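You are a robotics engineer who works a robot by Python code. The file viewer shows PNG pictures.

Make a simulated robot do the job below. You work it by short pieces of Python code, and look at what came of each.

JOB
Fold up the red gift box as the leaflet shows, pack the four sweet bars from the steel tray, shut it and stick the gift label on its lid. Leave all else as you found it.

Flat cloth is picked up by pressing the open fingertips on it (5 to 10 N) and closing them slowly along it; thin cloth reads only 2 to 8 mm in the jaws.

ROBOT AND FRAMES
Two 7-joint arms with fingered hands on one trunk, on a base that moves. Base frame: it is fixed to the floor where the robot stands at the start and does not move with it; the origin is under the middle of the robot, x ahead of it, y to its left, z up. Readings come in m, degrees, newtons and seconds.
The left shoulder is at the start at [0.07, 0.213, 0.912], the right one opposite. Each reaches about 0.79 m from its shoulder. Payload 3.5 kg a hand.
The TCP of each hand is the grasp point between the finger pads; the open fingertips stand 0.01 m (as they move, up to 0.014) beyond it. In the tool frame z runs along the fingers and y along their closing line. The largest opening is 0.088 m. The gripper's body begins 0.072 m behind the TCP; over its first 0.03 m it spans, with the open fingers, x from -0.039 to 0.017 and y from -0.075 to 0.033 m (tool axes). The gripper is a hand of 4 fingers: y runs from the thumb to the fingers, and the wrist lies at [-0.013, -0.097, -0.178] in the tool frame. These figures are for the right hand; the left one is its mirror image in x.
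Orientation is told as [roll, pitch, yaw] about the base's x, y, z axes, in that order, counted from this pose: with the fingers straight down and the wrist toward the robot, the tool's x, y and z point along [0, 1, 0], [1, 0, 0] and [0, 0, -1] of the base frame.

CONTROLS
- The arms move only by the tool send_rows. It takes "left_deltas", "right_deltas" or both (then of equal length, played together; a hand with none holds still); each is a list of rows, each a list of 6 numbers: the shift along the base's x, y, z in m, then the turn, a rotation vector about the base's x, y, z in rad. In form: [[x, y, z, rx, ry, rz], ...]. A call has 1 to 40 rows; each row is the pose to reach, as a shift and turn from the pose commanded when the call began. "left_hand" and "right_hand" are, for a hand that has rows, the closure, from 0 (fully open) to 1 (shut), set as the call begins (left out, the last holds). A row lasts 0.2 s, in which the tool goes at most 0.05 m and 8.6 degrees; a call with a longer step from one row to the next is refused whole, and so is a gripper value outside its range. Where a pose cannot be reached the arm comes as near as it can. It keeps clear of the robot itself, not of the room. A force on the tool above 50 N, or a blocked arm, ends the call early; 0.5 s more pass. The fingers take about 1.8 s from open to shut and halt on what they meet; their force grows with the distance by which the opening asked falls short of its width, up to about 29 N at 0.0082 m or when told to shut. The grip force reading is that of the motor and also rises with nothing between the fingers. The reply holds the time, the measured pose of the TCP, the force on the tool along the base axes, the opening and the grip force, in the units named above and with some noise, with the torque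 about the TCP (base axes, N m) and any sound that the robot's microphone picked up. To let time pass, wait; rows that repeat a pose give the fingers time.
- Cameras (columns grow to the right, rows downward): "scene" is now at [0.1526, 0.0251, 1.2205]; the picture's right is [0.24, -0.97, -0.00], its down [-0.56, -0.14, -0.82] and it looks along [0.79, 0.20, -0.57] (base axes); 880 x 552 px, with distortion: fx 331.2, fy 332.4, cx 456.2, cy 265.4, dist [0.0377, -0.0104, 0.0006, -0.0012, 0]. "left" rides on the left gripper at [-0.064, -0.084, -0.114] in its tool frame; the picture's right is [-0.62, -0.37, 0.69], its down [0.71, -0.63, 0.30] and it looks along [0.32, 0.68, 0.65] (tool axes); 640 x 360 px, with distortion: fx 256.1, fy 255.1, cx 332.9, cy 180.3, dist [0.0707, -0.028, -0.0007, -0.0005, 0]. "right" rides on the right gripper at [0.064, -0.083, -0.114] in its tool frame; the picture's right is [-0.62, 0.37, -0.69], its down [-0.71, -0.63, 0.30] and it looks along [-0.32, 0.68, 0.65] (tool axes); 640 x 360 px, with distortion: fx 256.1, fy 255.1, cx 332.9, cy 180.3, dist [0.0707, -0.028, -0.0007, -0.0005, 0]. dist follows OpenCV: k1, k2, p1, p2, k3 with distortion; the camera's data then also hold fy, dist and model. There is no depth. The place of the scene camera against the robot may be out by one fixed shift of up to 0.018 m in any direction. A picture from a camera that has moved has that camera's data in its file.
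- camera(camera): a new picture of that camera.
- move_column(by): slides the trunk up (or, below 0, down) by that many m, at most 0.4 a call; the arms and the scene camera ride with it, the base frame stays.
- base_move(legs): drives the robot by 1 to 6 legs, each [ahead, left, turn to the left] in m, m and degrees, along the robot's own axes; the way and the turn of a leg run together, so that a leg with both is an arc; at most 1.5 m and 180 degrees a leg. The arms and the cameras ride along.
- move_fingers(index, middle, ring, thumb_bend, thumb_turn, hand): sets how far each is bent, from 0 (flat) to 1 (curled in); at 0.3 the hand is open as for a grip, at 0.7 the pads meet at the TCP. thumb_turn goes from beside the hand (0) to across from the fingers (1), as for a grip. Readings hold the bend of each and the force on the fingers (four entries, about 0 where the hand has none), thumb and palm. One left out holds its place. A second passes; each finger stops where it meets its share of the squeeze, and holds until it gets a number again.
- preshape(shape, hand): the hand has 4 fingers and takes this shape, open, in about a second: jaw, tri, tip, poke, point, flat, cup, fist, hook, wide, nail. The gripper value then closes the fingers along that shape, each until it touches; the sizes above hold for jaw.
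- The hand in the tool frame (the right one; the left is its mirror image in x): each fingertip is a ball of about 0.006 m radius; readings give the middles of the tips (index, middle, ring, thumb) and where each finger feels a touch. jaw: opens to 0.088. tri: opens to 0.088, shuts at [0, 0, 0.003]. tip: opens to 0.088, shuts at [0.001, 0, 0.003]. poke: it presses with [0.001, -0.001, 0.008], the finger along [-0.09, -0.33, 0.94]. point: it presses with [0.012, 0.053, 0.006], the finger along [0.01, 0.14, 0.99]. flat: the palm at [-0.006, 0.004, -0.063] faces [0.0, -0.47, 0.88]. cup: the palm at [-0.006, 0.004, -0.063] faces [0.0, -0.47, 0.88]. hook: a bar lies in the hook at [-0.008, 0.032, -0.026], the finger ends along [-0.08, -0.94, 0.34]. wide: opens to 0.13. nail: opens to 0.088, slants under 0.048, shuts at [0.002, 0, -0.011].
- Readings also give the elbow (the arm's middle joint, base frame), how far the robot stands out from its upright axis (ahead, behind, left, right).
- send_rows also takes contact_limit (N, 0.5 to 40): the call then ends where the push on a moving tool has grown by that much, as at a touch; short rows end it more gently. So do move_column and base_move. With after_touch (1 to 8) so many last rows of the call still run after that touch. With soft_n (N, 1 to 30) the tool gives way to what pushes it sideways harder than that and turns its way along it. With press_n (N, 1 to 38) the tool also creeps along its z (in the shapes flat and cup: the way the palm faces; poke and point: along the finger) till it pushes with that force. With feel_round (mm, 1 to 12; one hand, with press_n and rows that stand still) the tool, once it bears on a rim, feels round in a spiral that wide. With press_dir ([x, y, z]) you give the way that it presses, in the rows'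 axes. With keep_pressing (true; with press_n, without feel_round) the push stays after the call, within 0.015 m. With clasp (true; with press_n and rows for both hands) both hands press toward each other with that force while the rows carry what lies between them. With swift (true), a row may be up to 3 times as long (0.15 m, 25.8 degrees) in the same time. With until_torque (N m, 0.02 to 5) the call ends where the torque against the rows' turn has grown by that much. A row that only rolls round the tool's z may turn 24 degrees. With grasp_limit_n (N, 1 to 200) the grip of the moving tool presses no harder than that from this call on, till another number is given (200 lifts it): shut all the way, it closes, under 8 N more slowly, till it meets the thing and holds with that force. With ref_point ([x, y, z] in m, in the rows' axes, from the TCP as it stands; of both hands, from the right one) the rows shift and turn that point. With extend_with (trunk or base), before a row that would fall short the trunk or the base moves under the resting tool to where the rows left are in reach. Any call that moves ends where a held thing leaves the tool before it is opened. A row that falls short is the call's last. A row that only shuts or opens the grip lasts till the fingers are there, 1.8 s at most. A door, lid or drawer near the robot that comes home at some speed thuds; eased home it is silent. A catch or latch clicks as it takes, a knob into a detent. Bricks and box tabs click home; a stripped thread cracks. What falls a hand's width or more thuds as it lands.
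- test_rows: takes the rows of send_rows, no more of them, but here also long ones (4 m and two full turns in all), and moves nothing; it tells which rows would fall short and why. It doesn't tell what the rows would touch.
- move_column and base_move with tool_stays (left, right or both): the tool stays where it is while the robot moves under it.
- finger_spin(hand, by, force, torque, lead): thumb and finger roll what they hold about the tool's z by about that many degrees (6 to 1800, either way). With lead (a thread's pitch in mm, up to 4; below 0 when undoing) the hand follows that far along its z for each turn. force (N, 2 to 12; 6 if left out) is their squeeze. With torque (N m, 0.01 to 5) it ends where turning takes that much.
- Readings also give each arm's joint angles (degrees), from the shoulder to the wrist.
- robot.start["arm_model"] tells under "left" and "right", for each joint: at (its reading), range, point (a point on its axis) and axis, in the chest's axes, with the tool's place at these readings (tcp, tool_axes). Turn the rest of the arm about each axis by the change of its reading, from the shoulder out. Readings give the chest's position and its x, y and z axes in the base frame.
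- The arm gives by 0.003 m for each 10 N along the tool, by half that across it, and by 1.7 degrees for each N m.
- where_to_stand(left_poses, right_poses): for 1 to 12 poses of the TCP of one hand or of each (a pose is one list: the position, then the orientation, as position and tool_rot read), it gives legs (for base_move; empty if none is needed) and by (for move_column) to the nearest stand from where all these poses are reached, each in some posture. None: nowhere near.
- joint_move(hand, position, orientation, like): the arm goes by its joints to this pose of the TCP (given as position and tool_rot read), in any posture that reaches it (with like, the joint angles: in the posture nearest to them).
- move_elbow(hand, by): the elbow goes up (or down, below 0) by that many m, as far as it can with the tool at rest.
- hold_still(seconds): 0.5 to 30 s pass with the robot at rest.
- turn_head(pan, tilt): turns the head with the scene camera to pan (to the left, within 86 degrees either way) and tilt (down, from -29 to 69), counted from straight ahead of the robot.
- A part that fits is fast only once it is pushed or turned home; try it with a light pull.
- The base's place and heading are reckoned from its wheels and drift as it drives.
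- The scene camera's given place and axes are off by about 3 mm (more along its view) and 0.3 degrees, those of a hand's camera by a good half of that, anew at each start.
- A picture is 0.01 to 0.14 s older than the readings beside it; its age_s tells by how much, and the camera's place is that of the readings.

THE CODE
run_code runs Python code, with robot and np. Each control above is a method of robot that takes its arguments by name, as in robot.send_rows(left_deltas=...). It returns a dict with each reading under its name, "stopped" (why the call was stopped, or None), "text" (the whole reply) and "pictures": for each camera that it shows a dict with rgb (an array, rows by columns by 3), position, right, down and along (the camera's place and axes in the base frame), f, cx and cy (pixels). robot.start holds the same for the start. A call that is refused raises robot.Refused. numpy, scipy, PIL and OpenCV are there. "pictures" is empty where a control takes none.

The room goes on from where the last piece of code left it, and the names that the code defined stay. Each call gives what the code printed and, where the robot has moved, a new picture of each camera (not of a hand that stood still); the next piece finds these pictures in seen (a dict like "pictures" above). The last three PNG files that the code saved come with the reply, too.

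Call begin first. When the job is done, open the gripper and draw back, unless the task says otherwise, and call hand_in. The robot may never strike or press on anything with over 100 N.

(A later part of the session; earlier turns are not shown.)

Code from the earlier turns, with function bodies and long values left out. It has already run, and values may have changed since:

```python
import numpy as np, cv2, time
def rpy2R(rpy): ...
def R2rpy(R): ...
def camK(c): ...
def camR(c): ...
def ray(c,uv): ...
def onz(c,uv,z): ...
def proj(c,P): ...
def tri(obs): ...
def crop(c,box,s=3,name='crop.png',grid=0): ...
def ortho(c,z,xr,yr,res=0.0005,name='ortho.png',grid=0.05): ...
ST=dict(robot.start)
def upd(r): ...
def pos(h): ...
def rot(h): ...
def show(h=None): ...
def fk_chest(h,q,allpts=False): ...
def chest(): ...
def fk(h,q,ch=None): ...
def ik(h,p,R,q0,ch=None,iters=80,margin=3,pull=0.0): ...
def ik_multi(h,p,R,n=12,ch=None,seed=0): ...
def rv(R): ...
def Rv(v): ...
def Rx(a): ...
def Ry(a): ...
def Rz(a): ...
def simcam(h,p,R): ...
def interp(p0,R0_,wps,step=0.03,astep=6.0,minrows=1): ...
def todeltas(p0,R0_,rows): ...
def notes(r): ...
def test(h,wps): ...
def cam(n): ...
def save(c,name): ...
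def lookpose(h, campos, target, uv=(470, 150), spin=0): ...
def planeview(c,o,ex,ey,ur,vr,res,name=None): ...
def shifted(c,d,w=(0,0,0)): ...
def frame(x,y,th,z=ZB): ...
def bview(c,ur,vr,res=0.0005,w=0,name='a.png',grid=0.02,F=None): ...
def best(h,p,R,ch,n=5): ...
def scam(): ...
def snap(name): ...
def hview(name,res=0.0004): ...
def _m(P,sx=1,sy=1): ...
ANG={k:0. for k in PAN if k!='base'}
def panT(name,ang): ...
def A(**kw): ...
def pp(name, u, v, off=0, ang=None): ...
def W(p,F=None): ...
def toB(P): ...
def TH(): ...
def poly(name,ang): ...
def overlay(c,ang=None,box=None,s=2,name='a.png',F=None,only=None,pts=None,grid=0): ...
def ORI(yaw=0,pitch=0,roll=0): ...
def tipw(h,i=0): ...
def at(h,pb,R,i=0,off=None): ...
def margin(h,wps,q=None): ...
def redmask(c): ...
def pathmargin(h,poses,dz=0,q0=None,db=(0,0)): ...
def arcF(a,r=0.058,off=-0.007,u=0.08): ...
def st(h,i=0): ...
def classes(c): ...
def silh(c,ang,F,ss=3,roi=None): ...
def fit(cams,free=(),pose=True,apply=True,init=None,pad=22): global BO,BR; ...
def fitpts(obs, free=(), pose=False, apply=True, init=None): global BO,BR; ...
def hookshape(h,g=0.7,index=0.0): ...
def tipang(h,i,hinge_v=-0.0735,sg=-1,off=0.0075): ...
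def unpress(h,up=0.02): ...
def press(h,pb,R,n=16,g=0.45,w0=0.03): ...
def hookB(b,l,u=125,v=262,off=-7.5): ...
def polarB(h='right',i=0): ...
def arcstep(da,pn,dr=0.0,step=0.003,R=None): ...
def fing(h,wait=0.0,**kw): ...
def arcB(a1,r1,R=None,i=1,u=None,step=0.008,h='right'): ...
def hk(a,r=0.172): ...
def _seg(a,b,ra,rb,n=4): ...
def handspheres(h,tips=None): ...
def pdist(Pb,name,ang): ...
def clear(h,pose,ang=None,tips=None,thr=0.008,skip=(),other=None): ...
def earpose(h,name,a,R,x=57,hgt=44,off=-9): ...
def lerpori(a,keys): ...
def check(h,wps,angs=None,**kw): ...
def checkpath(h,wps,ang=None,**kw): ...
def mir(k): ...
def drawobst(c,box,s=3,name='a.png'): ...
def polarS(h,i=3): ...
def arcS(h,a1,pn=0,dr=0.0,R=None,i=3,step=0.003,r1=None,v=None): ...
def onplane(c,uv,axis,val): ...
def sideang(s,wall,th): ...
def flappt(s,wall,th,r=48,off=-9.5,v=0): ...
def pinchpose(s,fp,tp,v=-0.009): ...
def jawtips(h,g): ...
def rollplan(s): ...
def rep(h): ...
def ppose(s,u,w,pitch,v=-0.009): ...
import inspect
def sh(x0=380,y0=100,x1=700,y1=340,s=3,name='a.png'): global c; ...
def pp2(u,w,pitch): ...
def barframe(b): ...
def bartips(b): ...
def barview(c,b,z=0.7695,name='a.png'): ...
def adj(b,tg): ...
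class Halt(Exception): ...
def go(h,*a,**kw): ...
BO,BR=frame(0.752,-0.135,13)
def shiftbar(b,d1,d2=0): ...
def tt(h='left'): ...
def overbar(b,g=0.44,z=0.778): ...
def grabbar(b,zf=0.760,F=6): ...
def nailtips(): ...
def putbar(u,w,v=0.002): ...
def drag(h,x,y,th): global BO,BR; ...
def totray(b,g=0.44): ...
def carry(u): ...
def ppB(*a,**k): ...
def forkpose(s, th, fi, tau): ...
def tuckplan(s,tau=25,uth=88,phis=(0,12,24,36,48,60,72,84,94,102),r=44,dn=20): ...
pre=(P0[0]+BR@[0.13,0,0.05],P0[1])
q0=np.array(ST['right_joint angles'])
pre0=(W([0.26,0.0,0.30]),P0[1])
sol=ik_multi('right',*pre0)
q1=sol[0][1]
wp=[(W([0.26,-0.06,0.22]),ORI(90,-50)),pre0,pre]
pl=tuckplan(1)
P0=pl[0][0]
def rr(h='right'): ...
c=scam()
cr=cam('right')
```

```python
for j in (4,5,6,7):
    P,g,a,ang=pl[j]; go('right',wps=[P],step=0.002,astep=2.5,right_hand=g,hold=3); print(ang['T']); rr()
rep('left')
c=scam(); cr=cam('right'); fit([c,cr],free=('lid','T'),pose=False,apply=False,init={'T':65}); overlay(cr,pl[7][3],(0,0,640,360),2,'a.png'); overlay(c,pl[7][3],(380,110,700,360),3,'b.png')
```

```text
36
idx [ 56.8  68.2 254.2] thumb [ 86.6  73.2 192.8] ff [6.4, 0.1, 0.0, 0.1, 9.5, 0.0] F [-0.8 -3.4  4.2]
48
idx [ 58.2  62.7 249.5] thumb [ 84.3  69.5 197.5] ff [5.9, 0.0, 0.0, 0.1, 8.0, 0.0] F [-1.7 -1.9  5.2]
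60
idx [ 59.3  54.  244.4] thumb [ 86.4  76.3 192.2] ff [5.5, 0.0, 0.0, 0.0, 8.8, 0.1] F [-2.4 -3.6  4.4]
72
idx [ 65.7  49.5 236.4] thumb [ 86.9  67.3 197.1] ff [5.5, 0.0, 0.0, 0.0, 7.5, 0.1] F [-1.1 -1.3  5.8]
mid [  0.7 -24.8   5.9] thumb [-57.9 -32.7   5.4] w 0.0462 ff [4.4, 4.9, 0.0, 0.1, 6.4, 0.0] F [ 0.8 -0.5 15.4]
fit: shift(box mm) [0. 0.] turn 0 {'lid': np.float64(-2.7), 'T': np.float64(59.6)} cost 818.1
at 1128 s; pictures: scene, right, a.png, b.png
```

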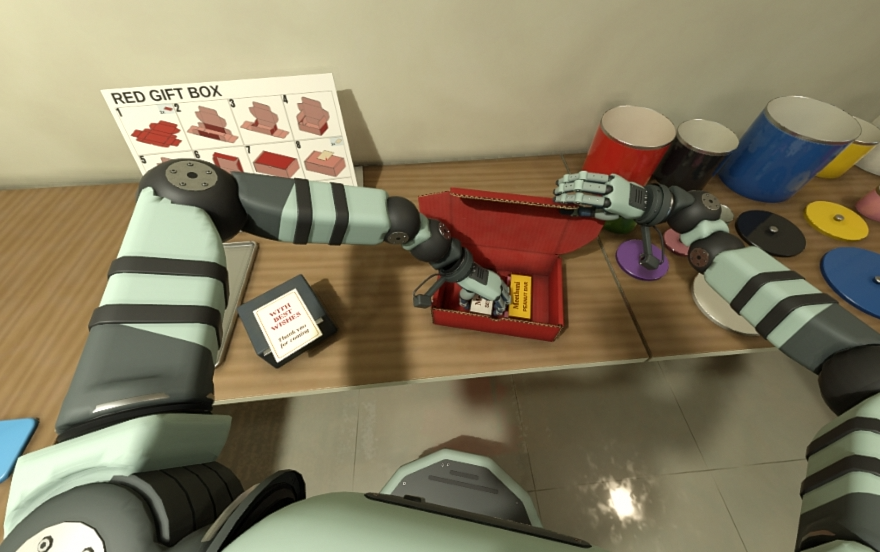

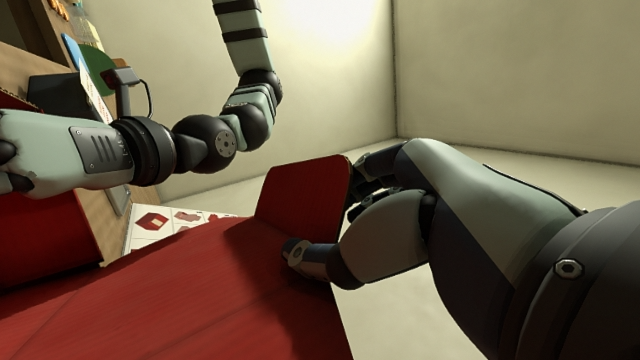

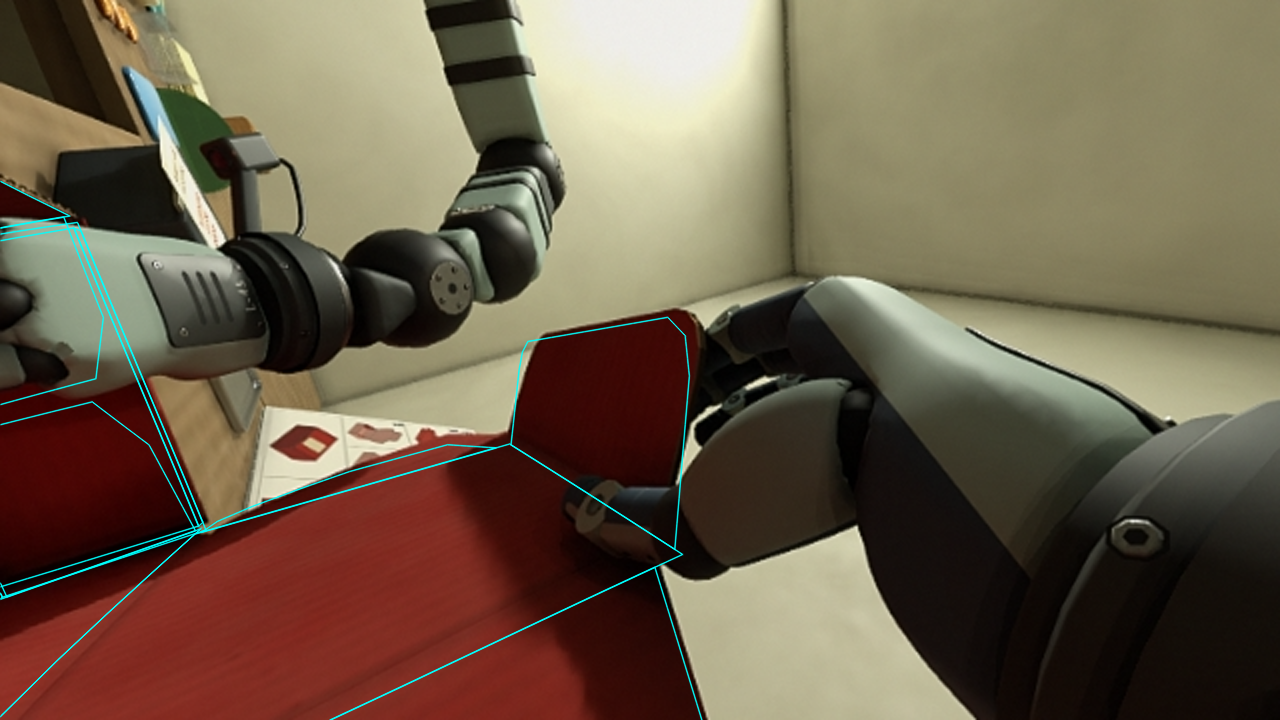

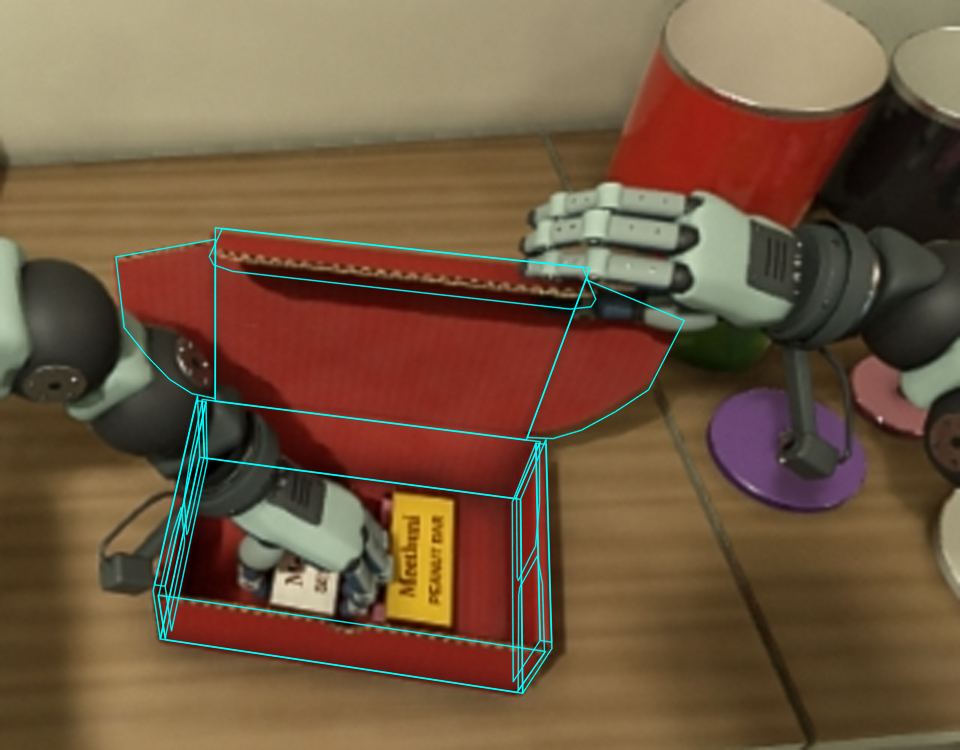

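```python
for j in (8,9,10):
    P,g,a,ang=pl[j]; go('right',wps=[P],step=0.002,astep=2.5,right_hand=g,hold=3); print(ang['T']); rr()
rep('left'); st('right')
c=scam(); cr=cam('right'); fit([c,cr],free=('lid','T'),pose=False,apply=False,init={'T':95}); overlay(cr,A(T=95),(0,0,640,360),2,'a.png'); overlay(c,A(T=95),(380,110,700,360),3,'b.png')
```

```text
84
idx [ 62.1  43.3 227.6] thumb [ 87.1  77.5 191. ] ff [4.3, 0.0, 0.1, 0.0, 5.5, 0.0] F [-0.1 -2.6  7.2]
right ['stopped in row 4 (right hand): the held thing left the tool; the commanded pose is now the measured one']
Traceback (most recent call last):
  File "code149", line 2, in <module>
    P,g,a,ang=pl[j]; go('right',wps=[P],step=0.002,astep=2.5,right_hand=g,hold=3); print(ang['T']); rr()
                     ~~^^^^^^^^^^^^^^^^^^^^^^^^^^^^^^^^^^^^^^^^^^^^^^^^^^^^^^^^^^
  File "code118", line 7, in go
    if r['stopped'] and not (('contact_limit' in kw) and 'changed by as much' in r['text']): raise Halt(r['stopped'])
                                                                                             ^^^^^^^^^^^^^^^^^^^^^^^^
Halt: stopped in row 4 (right hand): the held thing left the tool; the commanded pose is now the measured one
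at 1131 s; pictures: scene, right
```

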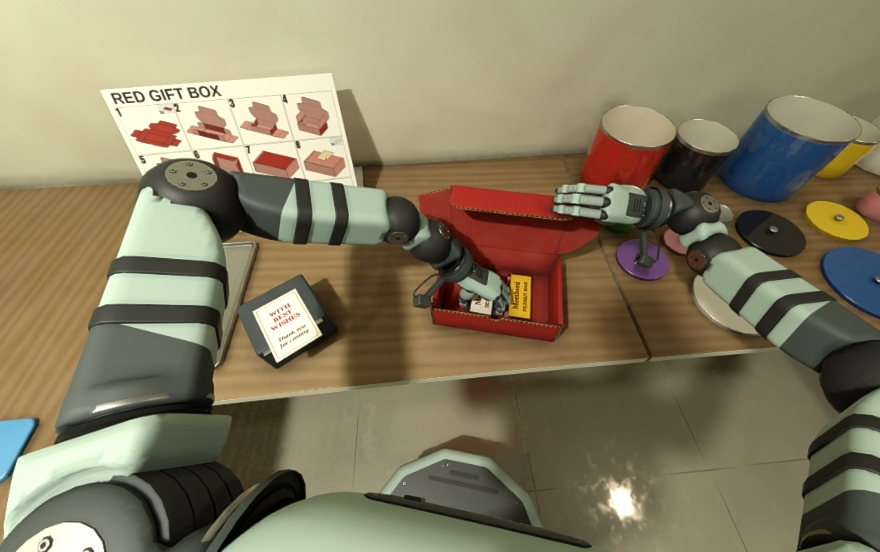

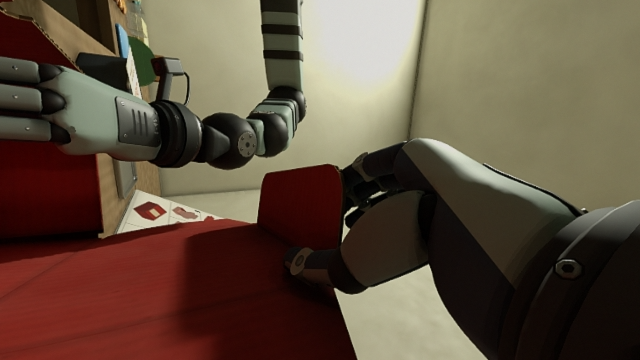

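```python
rr()
for j in (9,10):
    P,g,a,ang=pl[j]; go('right',wps=[P],step=0.002,astep=2.5,right_hand=g,hold=3); print(ang['T']); rr()
rep('left'); st('right')
c=scam(); cr=cam('right'); fit([c,cr],free=('lid','T'),pose=False,apply=False,init={'T':95}); overlay(cr,A(T=95),(0,0,640,360),2,'a.png'); overlay(c,A(T=95),(380,110,700,360),3,'b.png')
```

```text
idx [ 66.1  41.1 225. ] thumb [ 87.7  73.9 193.7] ff [3.1, 0.1, 0.0, 0.1, 1.3, 0.0] F [1.  0.2 3.5]
94
idx [ 64.7  40.8 218.7] thumb [ 85.6  75.9 191.4] ff [3.8, 0.1, 0.0, 0.0, 4.0, 0.0] F [ 1.5 -1.6  5.2]
102
idx [ 65.4  39.1 214.9] thumb [ 86.6  77.  191.9] ff [3.4, 0.0, 0.1, 0.0, 3.0, 0.1] F [-2.3 -2.8  1.8]
mid [  0.8 -24.8   5.9] thumb [-57.8 -32.7   5.4] w 0.0462 ff [4.5, 4.8, 0.0, 0.0, 6.5, 0.0] F [ 1.2 -0.1 15.4]
right tip [ 65.4  39.1 214.9] F [-2.3 -2.8  1.8] ff [3.4, 0.0, 0.1, 0.0, 3.0, 0.1] touch [[0.0088, 0.0213, 0.0034], None, None, [-0.0047, -0.0313, 0.0035]] J [  78   43   80   69  -38  -72 -124]
fit: shift(box mm) [0. 0.] turn 0 {'lid': np.float64(-6.2), 'T': np.float64(97.2)} cost 1039.3
at 1134 s; pictures: scene, right, a.png, b.png
```

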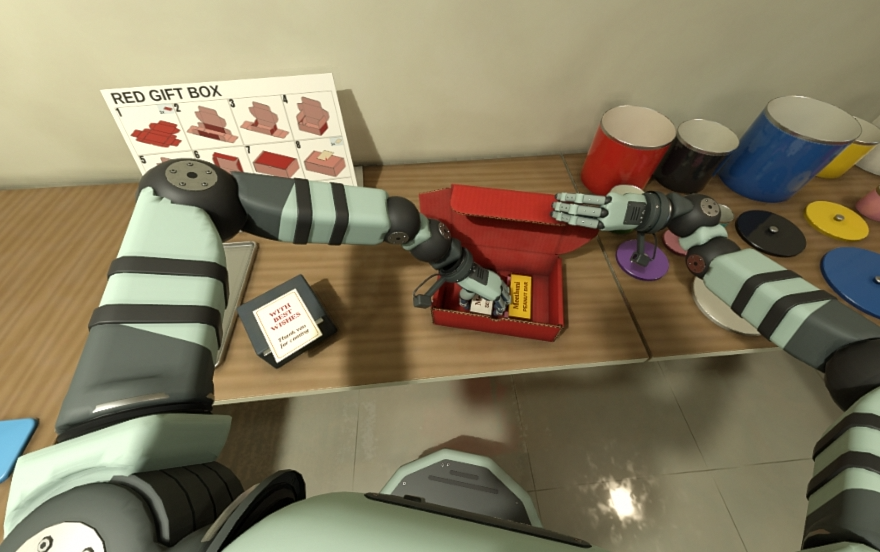

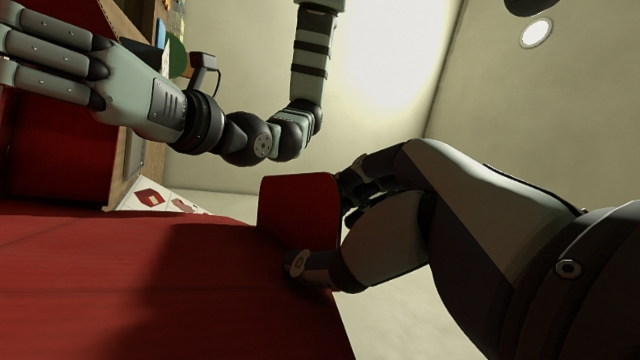

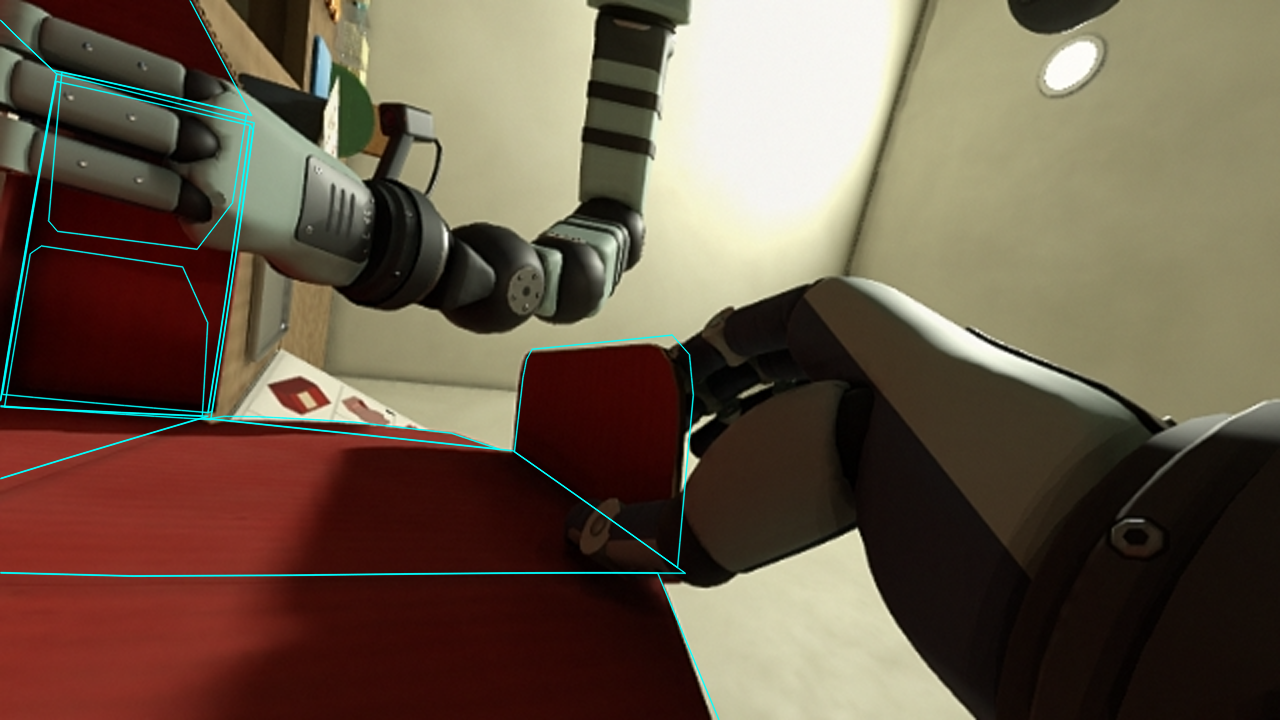

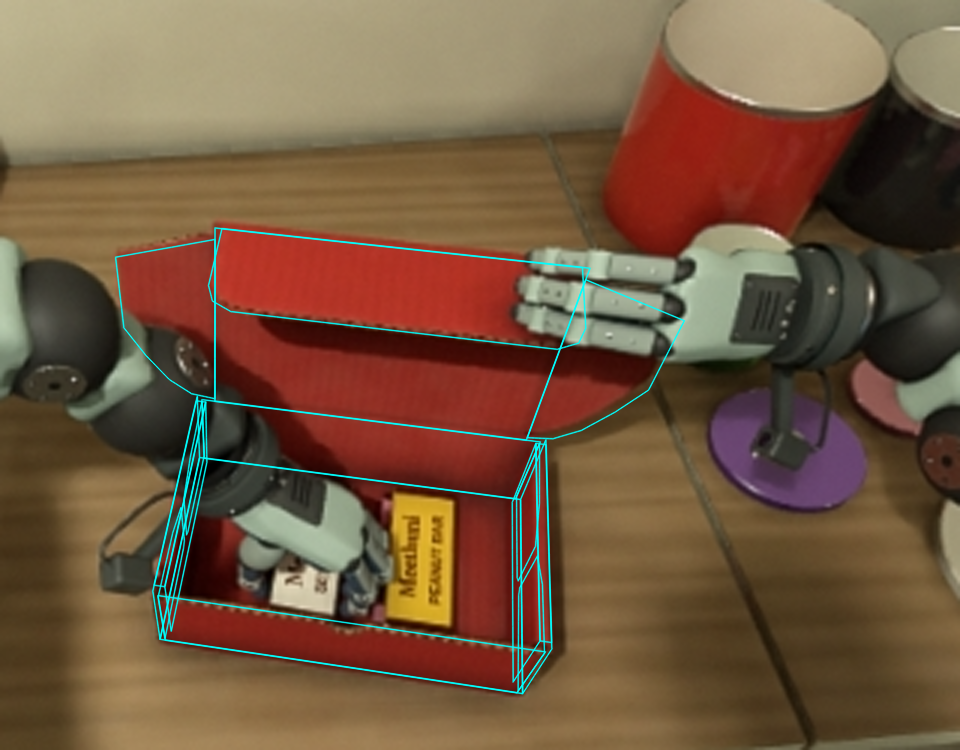

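```python
def gos(h,*a,**kw):
    # repeat once after a spurious 'left the tool' stop (nothing is carried)
    for k in range(3):
        try: return go(h,*a,**kw)
        except Halt as e:
            if 'left the tool' not in str(e): raise
for j in (8,6,4):
    P,g,a,ang=pl[j]; gos('right',wps=[P],step=0.004,astep=4,right_hand=g,hold=2); rr()
P=pl[4][0]; gos('right',wps=[(P[0]+BR@[0.01,-0.006,0.003],P[1]),(P[0]+BR@[0.12,-0.012,0.04],P[1])],step=0.008)
c=scam(); cr=cam('right'); fit([c,cr],free=('lid','T'),pose=False,init={'T':60}); overlay(cr,ANG,(0,0,640,360),2,'a.png'); overlay(c,ANG,(380,110,700,360),3,'b.png')
```

```text
idx [ 65.3  42.8 228.4] thumb [ 89.9  76.8 190.1] ff [1.5, 0.0, 0.0, 0.0, 0.0, 0.1] F [ 0.8 -0.2  1.8]
idx [ 60.5  53.  242.4] thumb [ 88.   76.4 190.6] ff [0.0, 0.1, 0.0, 0.0, 0.0, 0.1] F [ 0.2 -0.4 -0.7]
idx [ 58.3  68.9 254.3] thumb [ 87.9  76.2 193.2] ff [0.1, 0.0, 0.1, 0.0, 0.0, 0.0] F [-1.  -0.9 -0.6]
fit: shift(box mm) [0. 0.] turn 0 {'lid': np.float64(-7.3), 'T': np.float64(69.2)} cost 871.7
at 1143 s; pictures: scene, right, a.png, b.png
```

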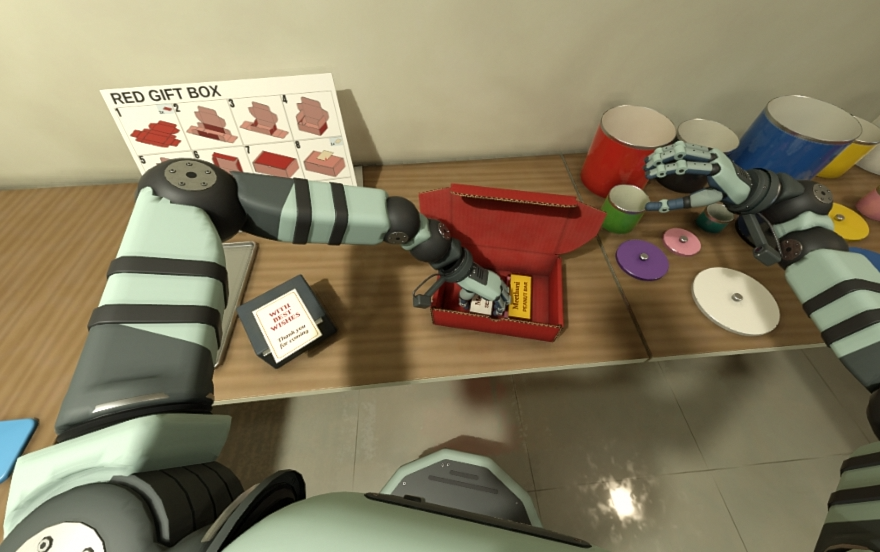

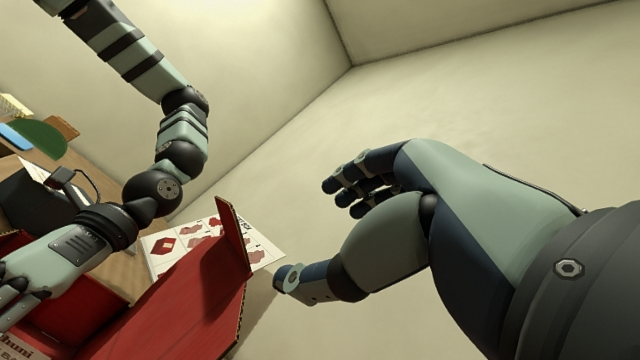

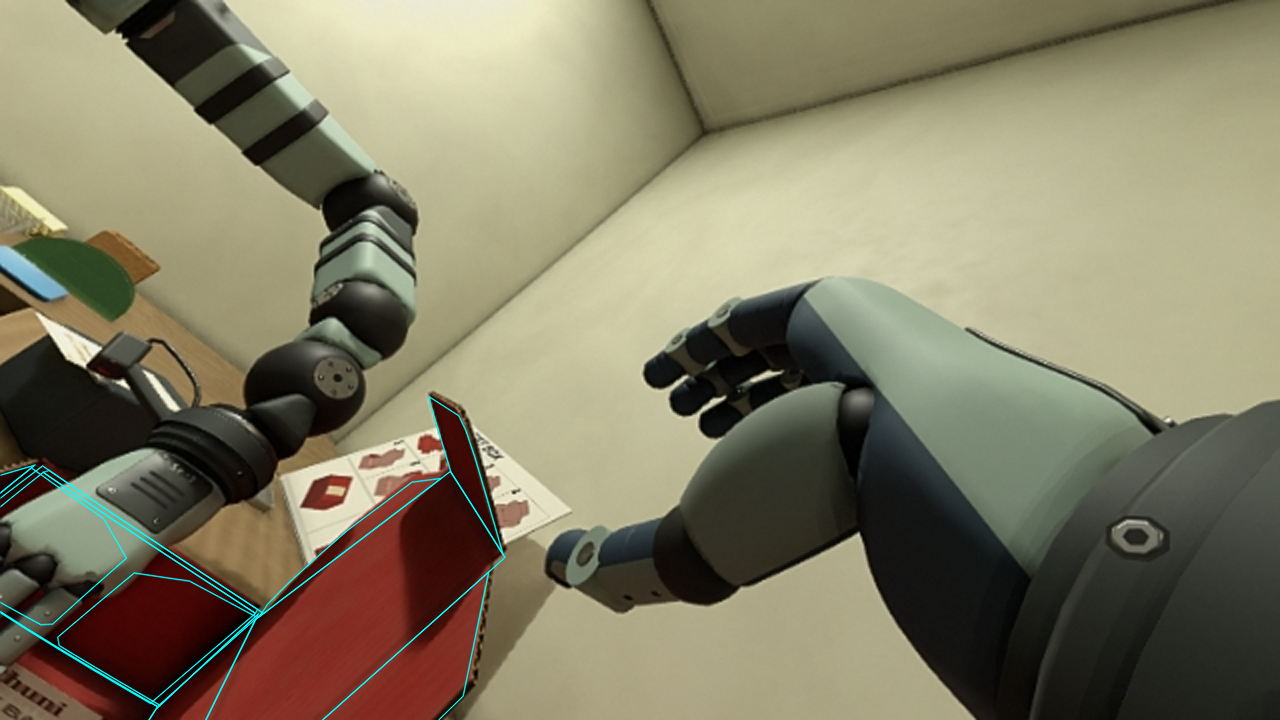

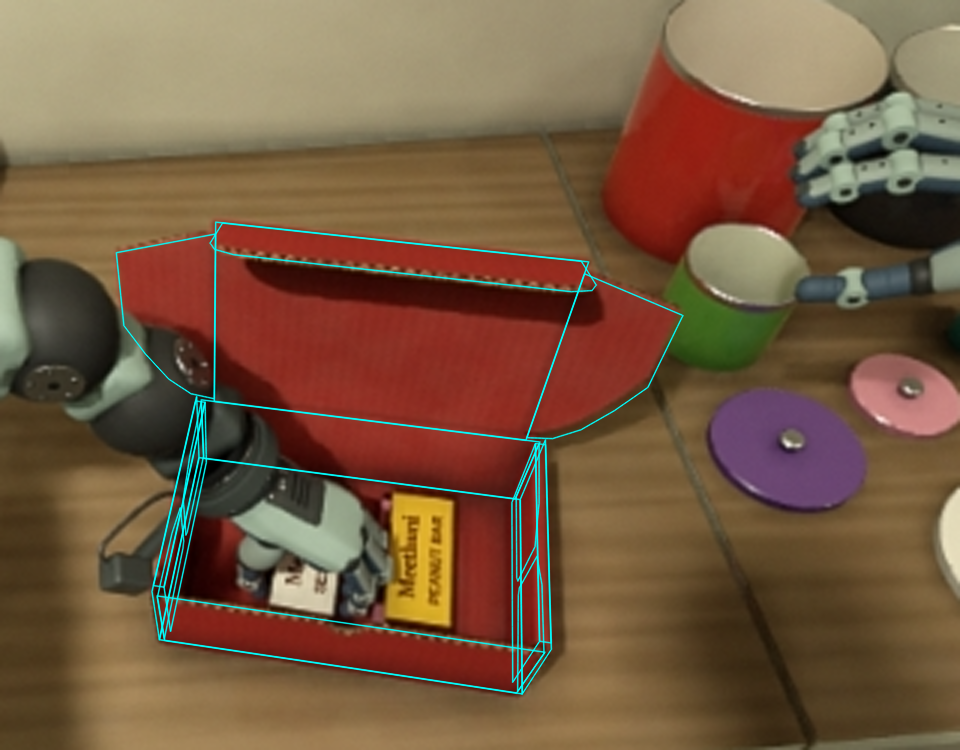

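```python
upd(robot.preshape(shape='poke',hand='right')); upd(robot.hold_still(seconds=1)); print(tt('right'))
def tipoff(h): return (tipw(h,0)-pos(h))@rot(h)
def wingpose(s,ph,R,r=42,hh=50,gap=0,lid=None):
    h='right' if s>0 else 'left'; k='WR' if s>0 else 'WL'
    ang=A(**{k:ph}); 
    if lid is not None: ang['lid']=lid
    q=ppB(k,s*(104+r),142.5+hh,-9-gap,ang)
    return (W(q)-R@tipoff(h),R),ang
for yaw,pit,rl in ((100,-50,0),(105,-60,0),(110,-70,0),(95,-65,0),(100,-70,-15),(100,-70,15)):
    R=ORI(yaw,pit,rl); ps=[wingpose(1,0,R,gap=10)]+[wingpose(1,ph,R) for ph in (0,20,40,60,80,100,120)]
    w=check('right',[p for p,a in ps],[a for p,a in ps],thr=0.012)
    print(yaw,pit,rl,w,pathmargin('right',[p for p,a in ps])[0],np.round(toB(ps[1][0][0]+R@[-0.013,-0.097,-0.178]),3))
```

```text
[[2.2, -1.0, 1.4], [-8.0, -3.4, -38.8], [-21.8, -6.0, -46.2], [6.3, -2.6, -34.4]]
100 -50 0 {'index-WR': -7.1, 'thumbtip-WR': 4.8, 'indextip-WR': -1.5, 'middle-WR': -1.6, 'middletip-WR': 11.8, 'thumb-WR': 7.4, 'palm-WR': 10.1, 'ring-WR': -7.6, 'ring-lid': 10.7, 'ringtip-WR': 11.0} -1 [0.339 0.138 0.159]
105 -60 0 {'index-WR': -3.4, 'indextip-WR': -1.0, 'middle-WR': 2.5, 'thumbtip-WR': 9.6, 'thumb-WR': 10.8, 'ring-WR': -5.4, 'ring-lid': 8.2, 'ringtip-WR': 9.8} -1 [0.339 0.155 0.124]
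110 -70 0 {'index-WR': -0.5, 'indextip-WR': -0.2, 'flange-greenpot': 8.6, 'wrist-greenpot': -8.5, 'middle-WR': 5.3, 'ring-WR': -4.3, 'ring-lid': 5.4, 'ringtip-lid': 9.5, 'ringtip-WR': 7.4} -1 [0.33  0.171 0.089]
95 -65 0 {'index-WR': -5.7, 'indextip-WR': -1.5, 'middle-WR': 4.2, 'thumbtip-WR': 8.2, 'thumb-WR': 9.9, 'ring-WR': 1.7} -1 [0.347 0.121 0.106]
100 -70 -15 {'index-WR': -7.7, 'middle-WR': -1.4, 'indextip-WR': -2.6, 'thumbtip-WR': 7.8, 'middletip-WR': 11.6, 'thumb-WR': 9.8, 'ring-WR': 10.3} 19 [0.348 0.091 0.088]
100 -70 15 {'index-WR': 1.2, 'indextip-WR': -0.0, 'flange-greenpot': 1.6, 'wrist-greenpot': -17.0, 'ring-WR': -8.6, 'ring-lid': 1.6, 'middle-WR': 1.5, 'ringtip-lid': 5.6, 'middletip-WR': 10.0, 'ringtip-WR': 3.6} -1 [0.324 0.182 0.085]
at 1146 s; pictures: scene, right
```

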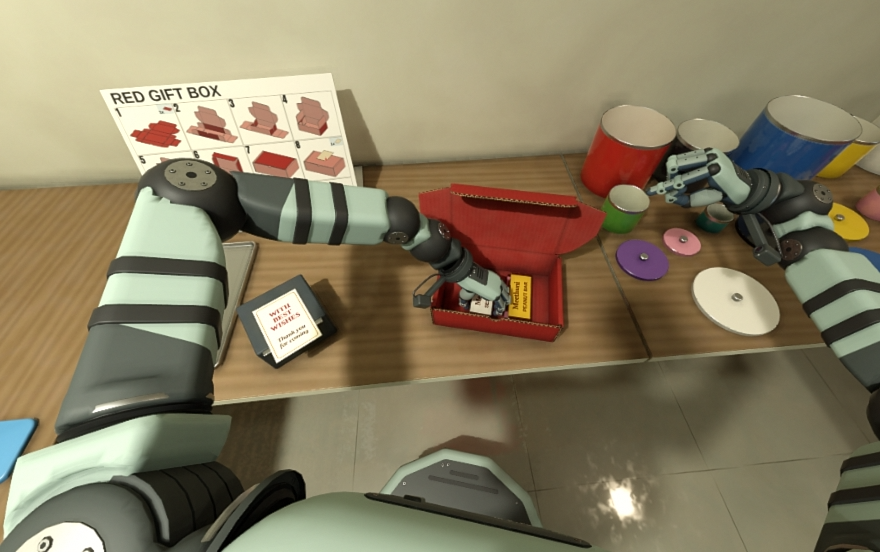

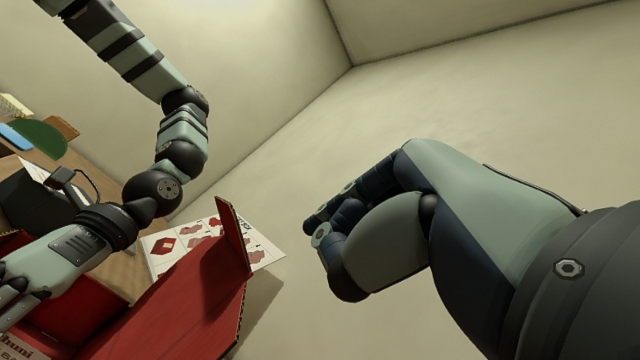

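```python
upd(robot.preshape(shape='jaw',hand='right')); go('right',right_hand=0.2,hold=5); print(tt('right'))
def hsR(s,gam,tilt=0):
    g_=np.radians(gam); z=np.array([-s*np.cos(g_),-np.sin(g_),0]); y=np.array([-s*np.sin(g_),np.cos(g_),0]); R=np.column_stack([np.cross(y,z),y,z])
    t=np.radians(tilt); Ru=np.array([[1,0,0],[0,np.cos(t),-np.sin(t)],[0,np.sin(t),np.cos(t)]])
    return BR@Ru@R
def wingpose(s,ph,r=44,hh=54,gap=0,lid=None,gam=None):
    h='right' if s>0 else 'left'; k='WR' if s>0 else 'WL'
    ang=A(**{k:ph}); 
    if lid is not None: ang['lid']=lid
    R=hsR(s,8-ph*0.2 if gam is None else gam,ang['lid']*1.0)
    q=ppB(k,s*(104+r),142.5+hh,-9-gap,ang)
    return (W(q)-R@jawtips(h,0.2)[1],R),ang
ps=[wingpose(1,0,gap=10)]+[wingpose(1,ph) for ph in (0,20,40,60,80,100,120)]
for p,a in ps: print(a['WR'],np.round(toB(p[0]),3),clear('right',p,a,thr=0.012))
pre=(ps[0][0][0]+BR@[0.06,0.0,0.01],ps[0][0][1]); pre0=(W([0.25,0.04,0.2]),ps[0][0][1])
print(checkpath('right',[pre0,pre]+[ps[0][0]],thr=0.02),margin('right',[pre0,pre]+[p for p,a in ps])[0])
```

```text
[[5.3, 40.6, 2.7], [-9.3, 42.4, 2.7], [-23.1, 41.7, 0.4], [-0.8, -41.9, 2.3]]
0 [0.157 0.059 0.134] {'middletip-WR': 11.1, 'ringtip-WR': 10.7, 'indextip-WR': 9.4}
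0 [0.157 0.05  0.136] {'index-WR': 2.6, 'ring-WR': 11.2, 'middle-WR': 8.2, 'indextip-WR': -0.6, 'middletip-WR': 1.1, 'ringtip-WR': 0.7}
20 [0.154 0.034 0.138] {'index-WR': 6.6, 'middle-WR': 11.4, 'indextip-WR': -0.4, 'middletip-WR': 1.1, 'ringtip-WR': 1.3}
40 [0.146 0.019 0.139] {'index-WR': 10.0, 'middletip-WR': 1.0, 'ringtip-WR': 1.9, 'indextip-WR': -0.3}
60 [0.134 0.006 0.141] {'middletip-WR': 0.9, 'ringtip-WR': 2.3, 'indextip-WR': -0.1}
80 [ 0.118 -0.002  0.142] {'middletip-WR': 0.6, 'ringtip-WR': 2.6, 'indextip-WR': 0.1}
100 [ 0.1   -0.004  0.142] {'middletip-WR': 0.3, 'ringtip-WR': 2.6, 'indextip-WR': 0.3}
120 [ 0.081 -0.002  0.142] {'middle-WR': 11.6, 'middletip-WR': 0.0, 'ringtip-WR': 2.5, 'indextip-WR': 0.4}
({'middletip-WR': 10.9, 'indextip-WR': 9.2, 'ringtip-WR': 10.7, 'index-WR': 12.6, 'middle-WR': 18.2}, [37, 39, 37, 35, 34, 32, 31, 30, 30, 30, 31, 33, 33, 34]) [37, 39, 37, 35, 34, 32, 31, 30, 30, 30, 31, 33, 33, 34, 33, 32, 32, 30, 24, 20, 18]
at 1149 s; pictures: scene, right
```

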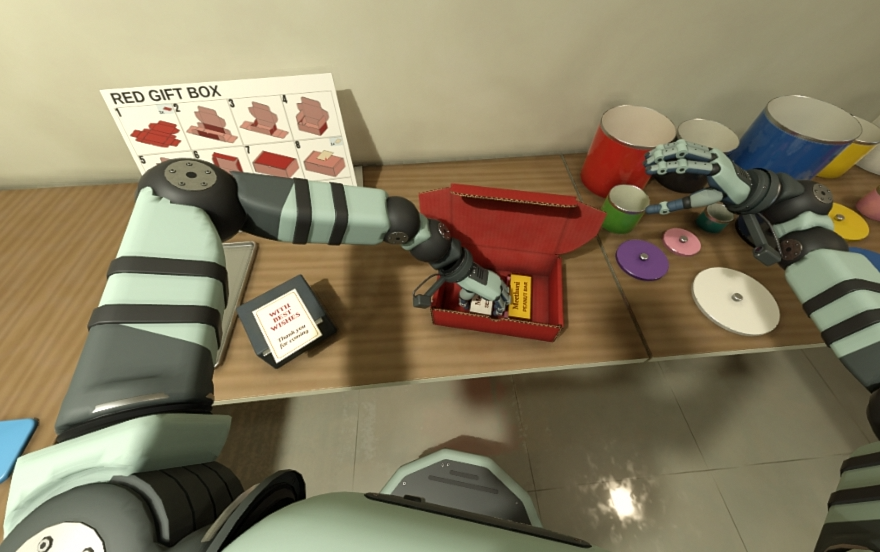

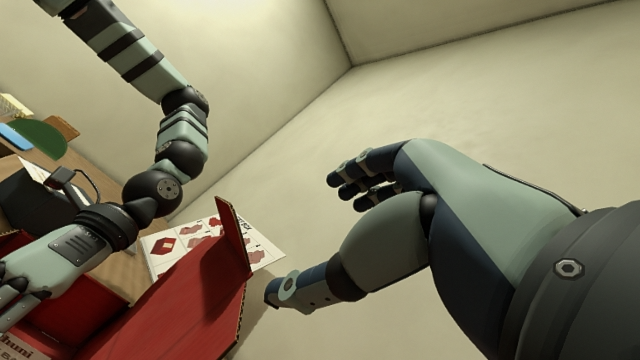

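```python
def wingpose(s,ph,r=44,hh=54,gap=0,lid=None,gam=None):
    h='right' if s>0 else 'left'; k='WR' if s>0 else 'WL'
    ang=A(**{k:ph}); 
    if lid is not None: ang['lid']=lid
    R=hsR(s,8-ph*0.2 if gam is None else gam,-2)
    q=ppB(k,s*(104+r),142.5+hh,-8-gap,ang)
    return (W(q)-R@jawtips(h,0.2)[1],R),ang
P=wingpose(1,0,gap=12)[0]; pre=(P[0]+BR@[0.06,0.0,0.01],P[1]); pre0=(W([0.25,0.04,0.2]),P[1])
go('right',wps=[pre0,pre]); go('right',wps=[P],step=0.01); rr()
for ph in (0,12,24,36):
    gos('right',wps=[wingpose(1,ph)[0]],step=0.003,astep=2,hold=2); print(ph); rr()
c=scam(); cr=cam('right'); fit([c,cr],free=('lid','WR'),pose=False,apply=False,init={'WR':25,'lid':0}); overlay(cr,A(WR=36),(0,0,640,360),2,'a.png'); overlay(c,A(WR=36),(380,110,700,360),3,'b.png')
```

```text
idx [147.   99.7 135.5] thumb [158.7  17.9 132. ] ff [0.0, 0.1, 0.0, 0.0, 0.1, 0.0] F [ 0.1  0.3 -0.1]
0
idx [148.7  89.4 135.6] thumb [160.6   5.8 132.7] ff [0.5, 0.0, 0.0, 0.1, 0.0, 0.0] F [0.6 0.7 0.5]
12
idx [147.9  79.  136.5] thumb [157.2  -3.2 133.8] ff [0.7, 0.5, 0.0, 0.1, 0.0, 0.0] F [0.3 1.4 0. ]
24
idx [148.1  66.4 138.3] thumb [153.4 -16.2 134.9] ff [0.1, 1.0, 0.5, 0.0, 0.0, 0.0] F [0.6 1.2 0.8]
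36
idx [143.7  61.4 140.5] thumb [145.9 -21.3 136.8] ff [0.0, 0.8, 1.1, 0.0, 0.0, 0.0] F [ 1.1  1.6 -0.3]
fit: shift(box mm) [0. 0.] turn 0 {'lid': np.float64(6.2), 'WR': np.float64(16.1)} cost 1043.1
at 1162 s; pictures: scene, right, a.png, b.png
```

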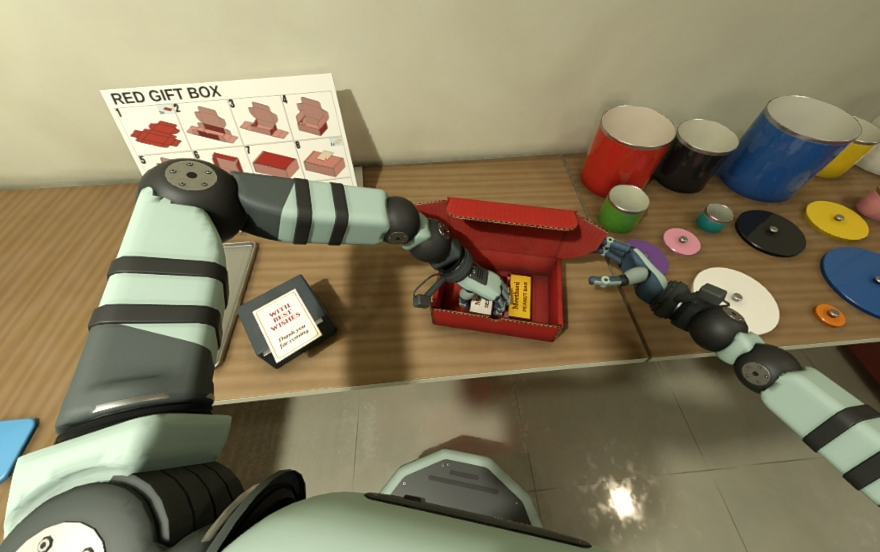

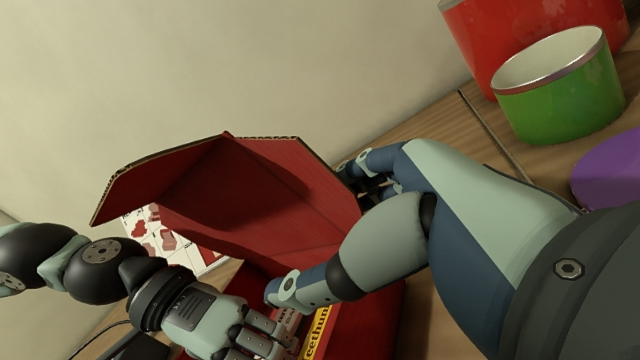

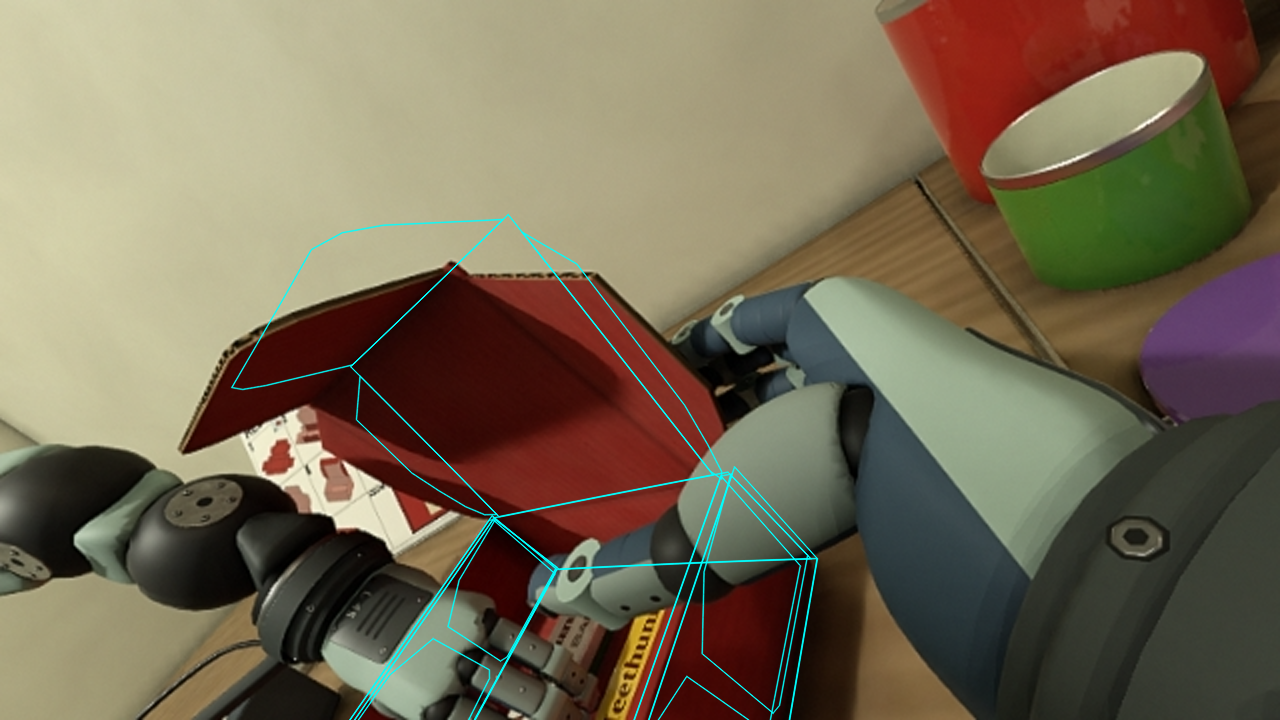

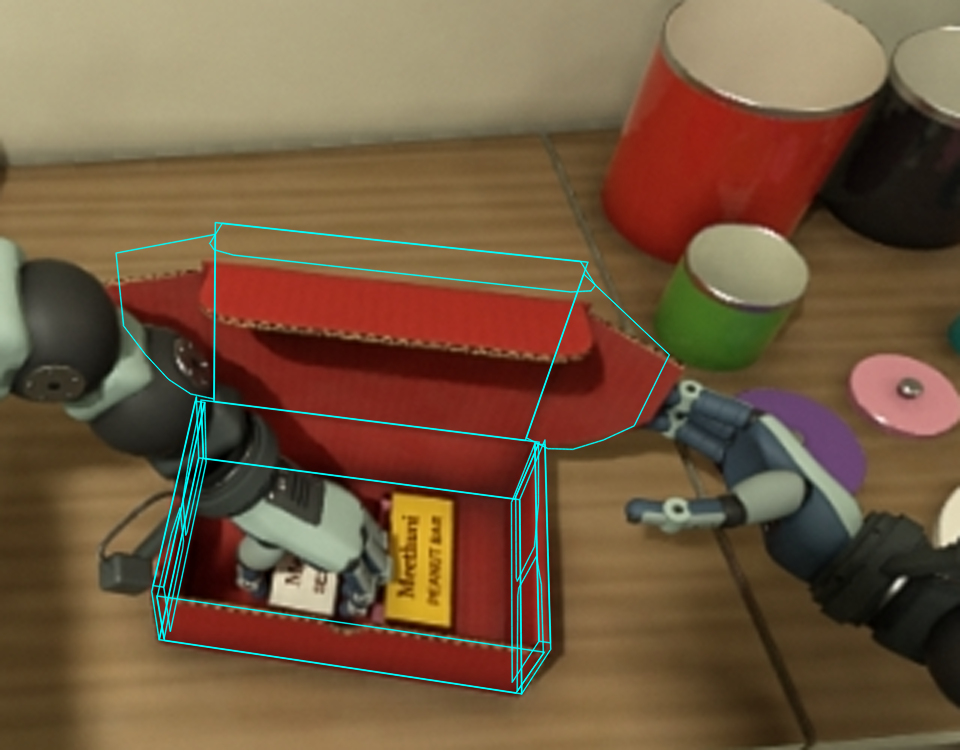

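```python
for ph,lid in ((26,8),(36,9),(48,9),(60,7)):
    gos('right',wps=[wingpose(1,ph,r=45,hh=56,lid=lid)[0]],step=0.003,astep=2,hold=2); print(ph); rr()
c=scam(); cr=cam('right'); fit([c,cr],free=('lid','WR'),pose=False,apply=False,init={'WR':55,'lid':8}); overlay(cr,A(WR=60,lid=7),(0,0,640,360),2,'a.png'); overlay(c,A(WR=60,lid=7),(380,110,700,360),3,'b.png')
```

```text
26
idx [148.   53.9 135.1] thumb [152.6 -28.7 132.2] ff [0.1, 0.9, 1.4, 0.1, 0.0, 0.0] F [1.  2.2 1. ]
36
idx [145.9  44.7 135.2] thumb [148.1 -38.  132.1] ff [0.0, 1.0, 1.6, 0.1, 0.0, 0.1] F [ 0.9  2.6 -0.7]
48
idx [140.3  34.8 134.8] thumb [138.3 -48.  132. ] ff [0.0, 1.4, 1.0, 0.0, 0.1, 0.0] F [1.6 2.8 0.4]
60
idx [134.3  31.3 134.5] thumb [129.3 -51.4 131.5] ff [0.1, 2.6, 0.1, 0.1, 0.0, 0.1] F [ 2.5  1.7 -0.2]
fit: shift(box mm) [0. 0.] turn 0 {'lid': np.float64(8.3), 'WR': np.float64(56.9)} cost 1186.4
at 1167 s; pictures: scene, right, a.png, b.png
```

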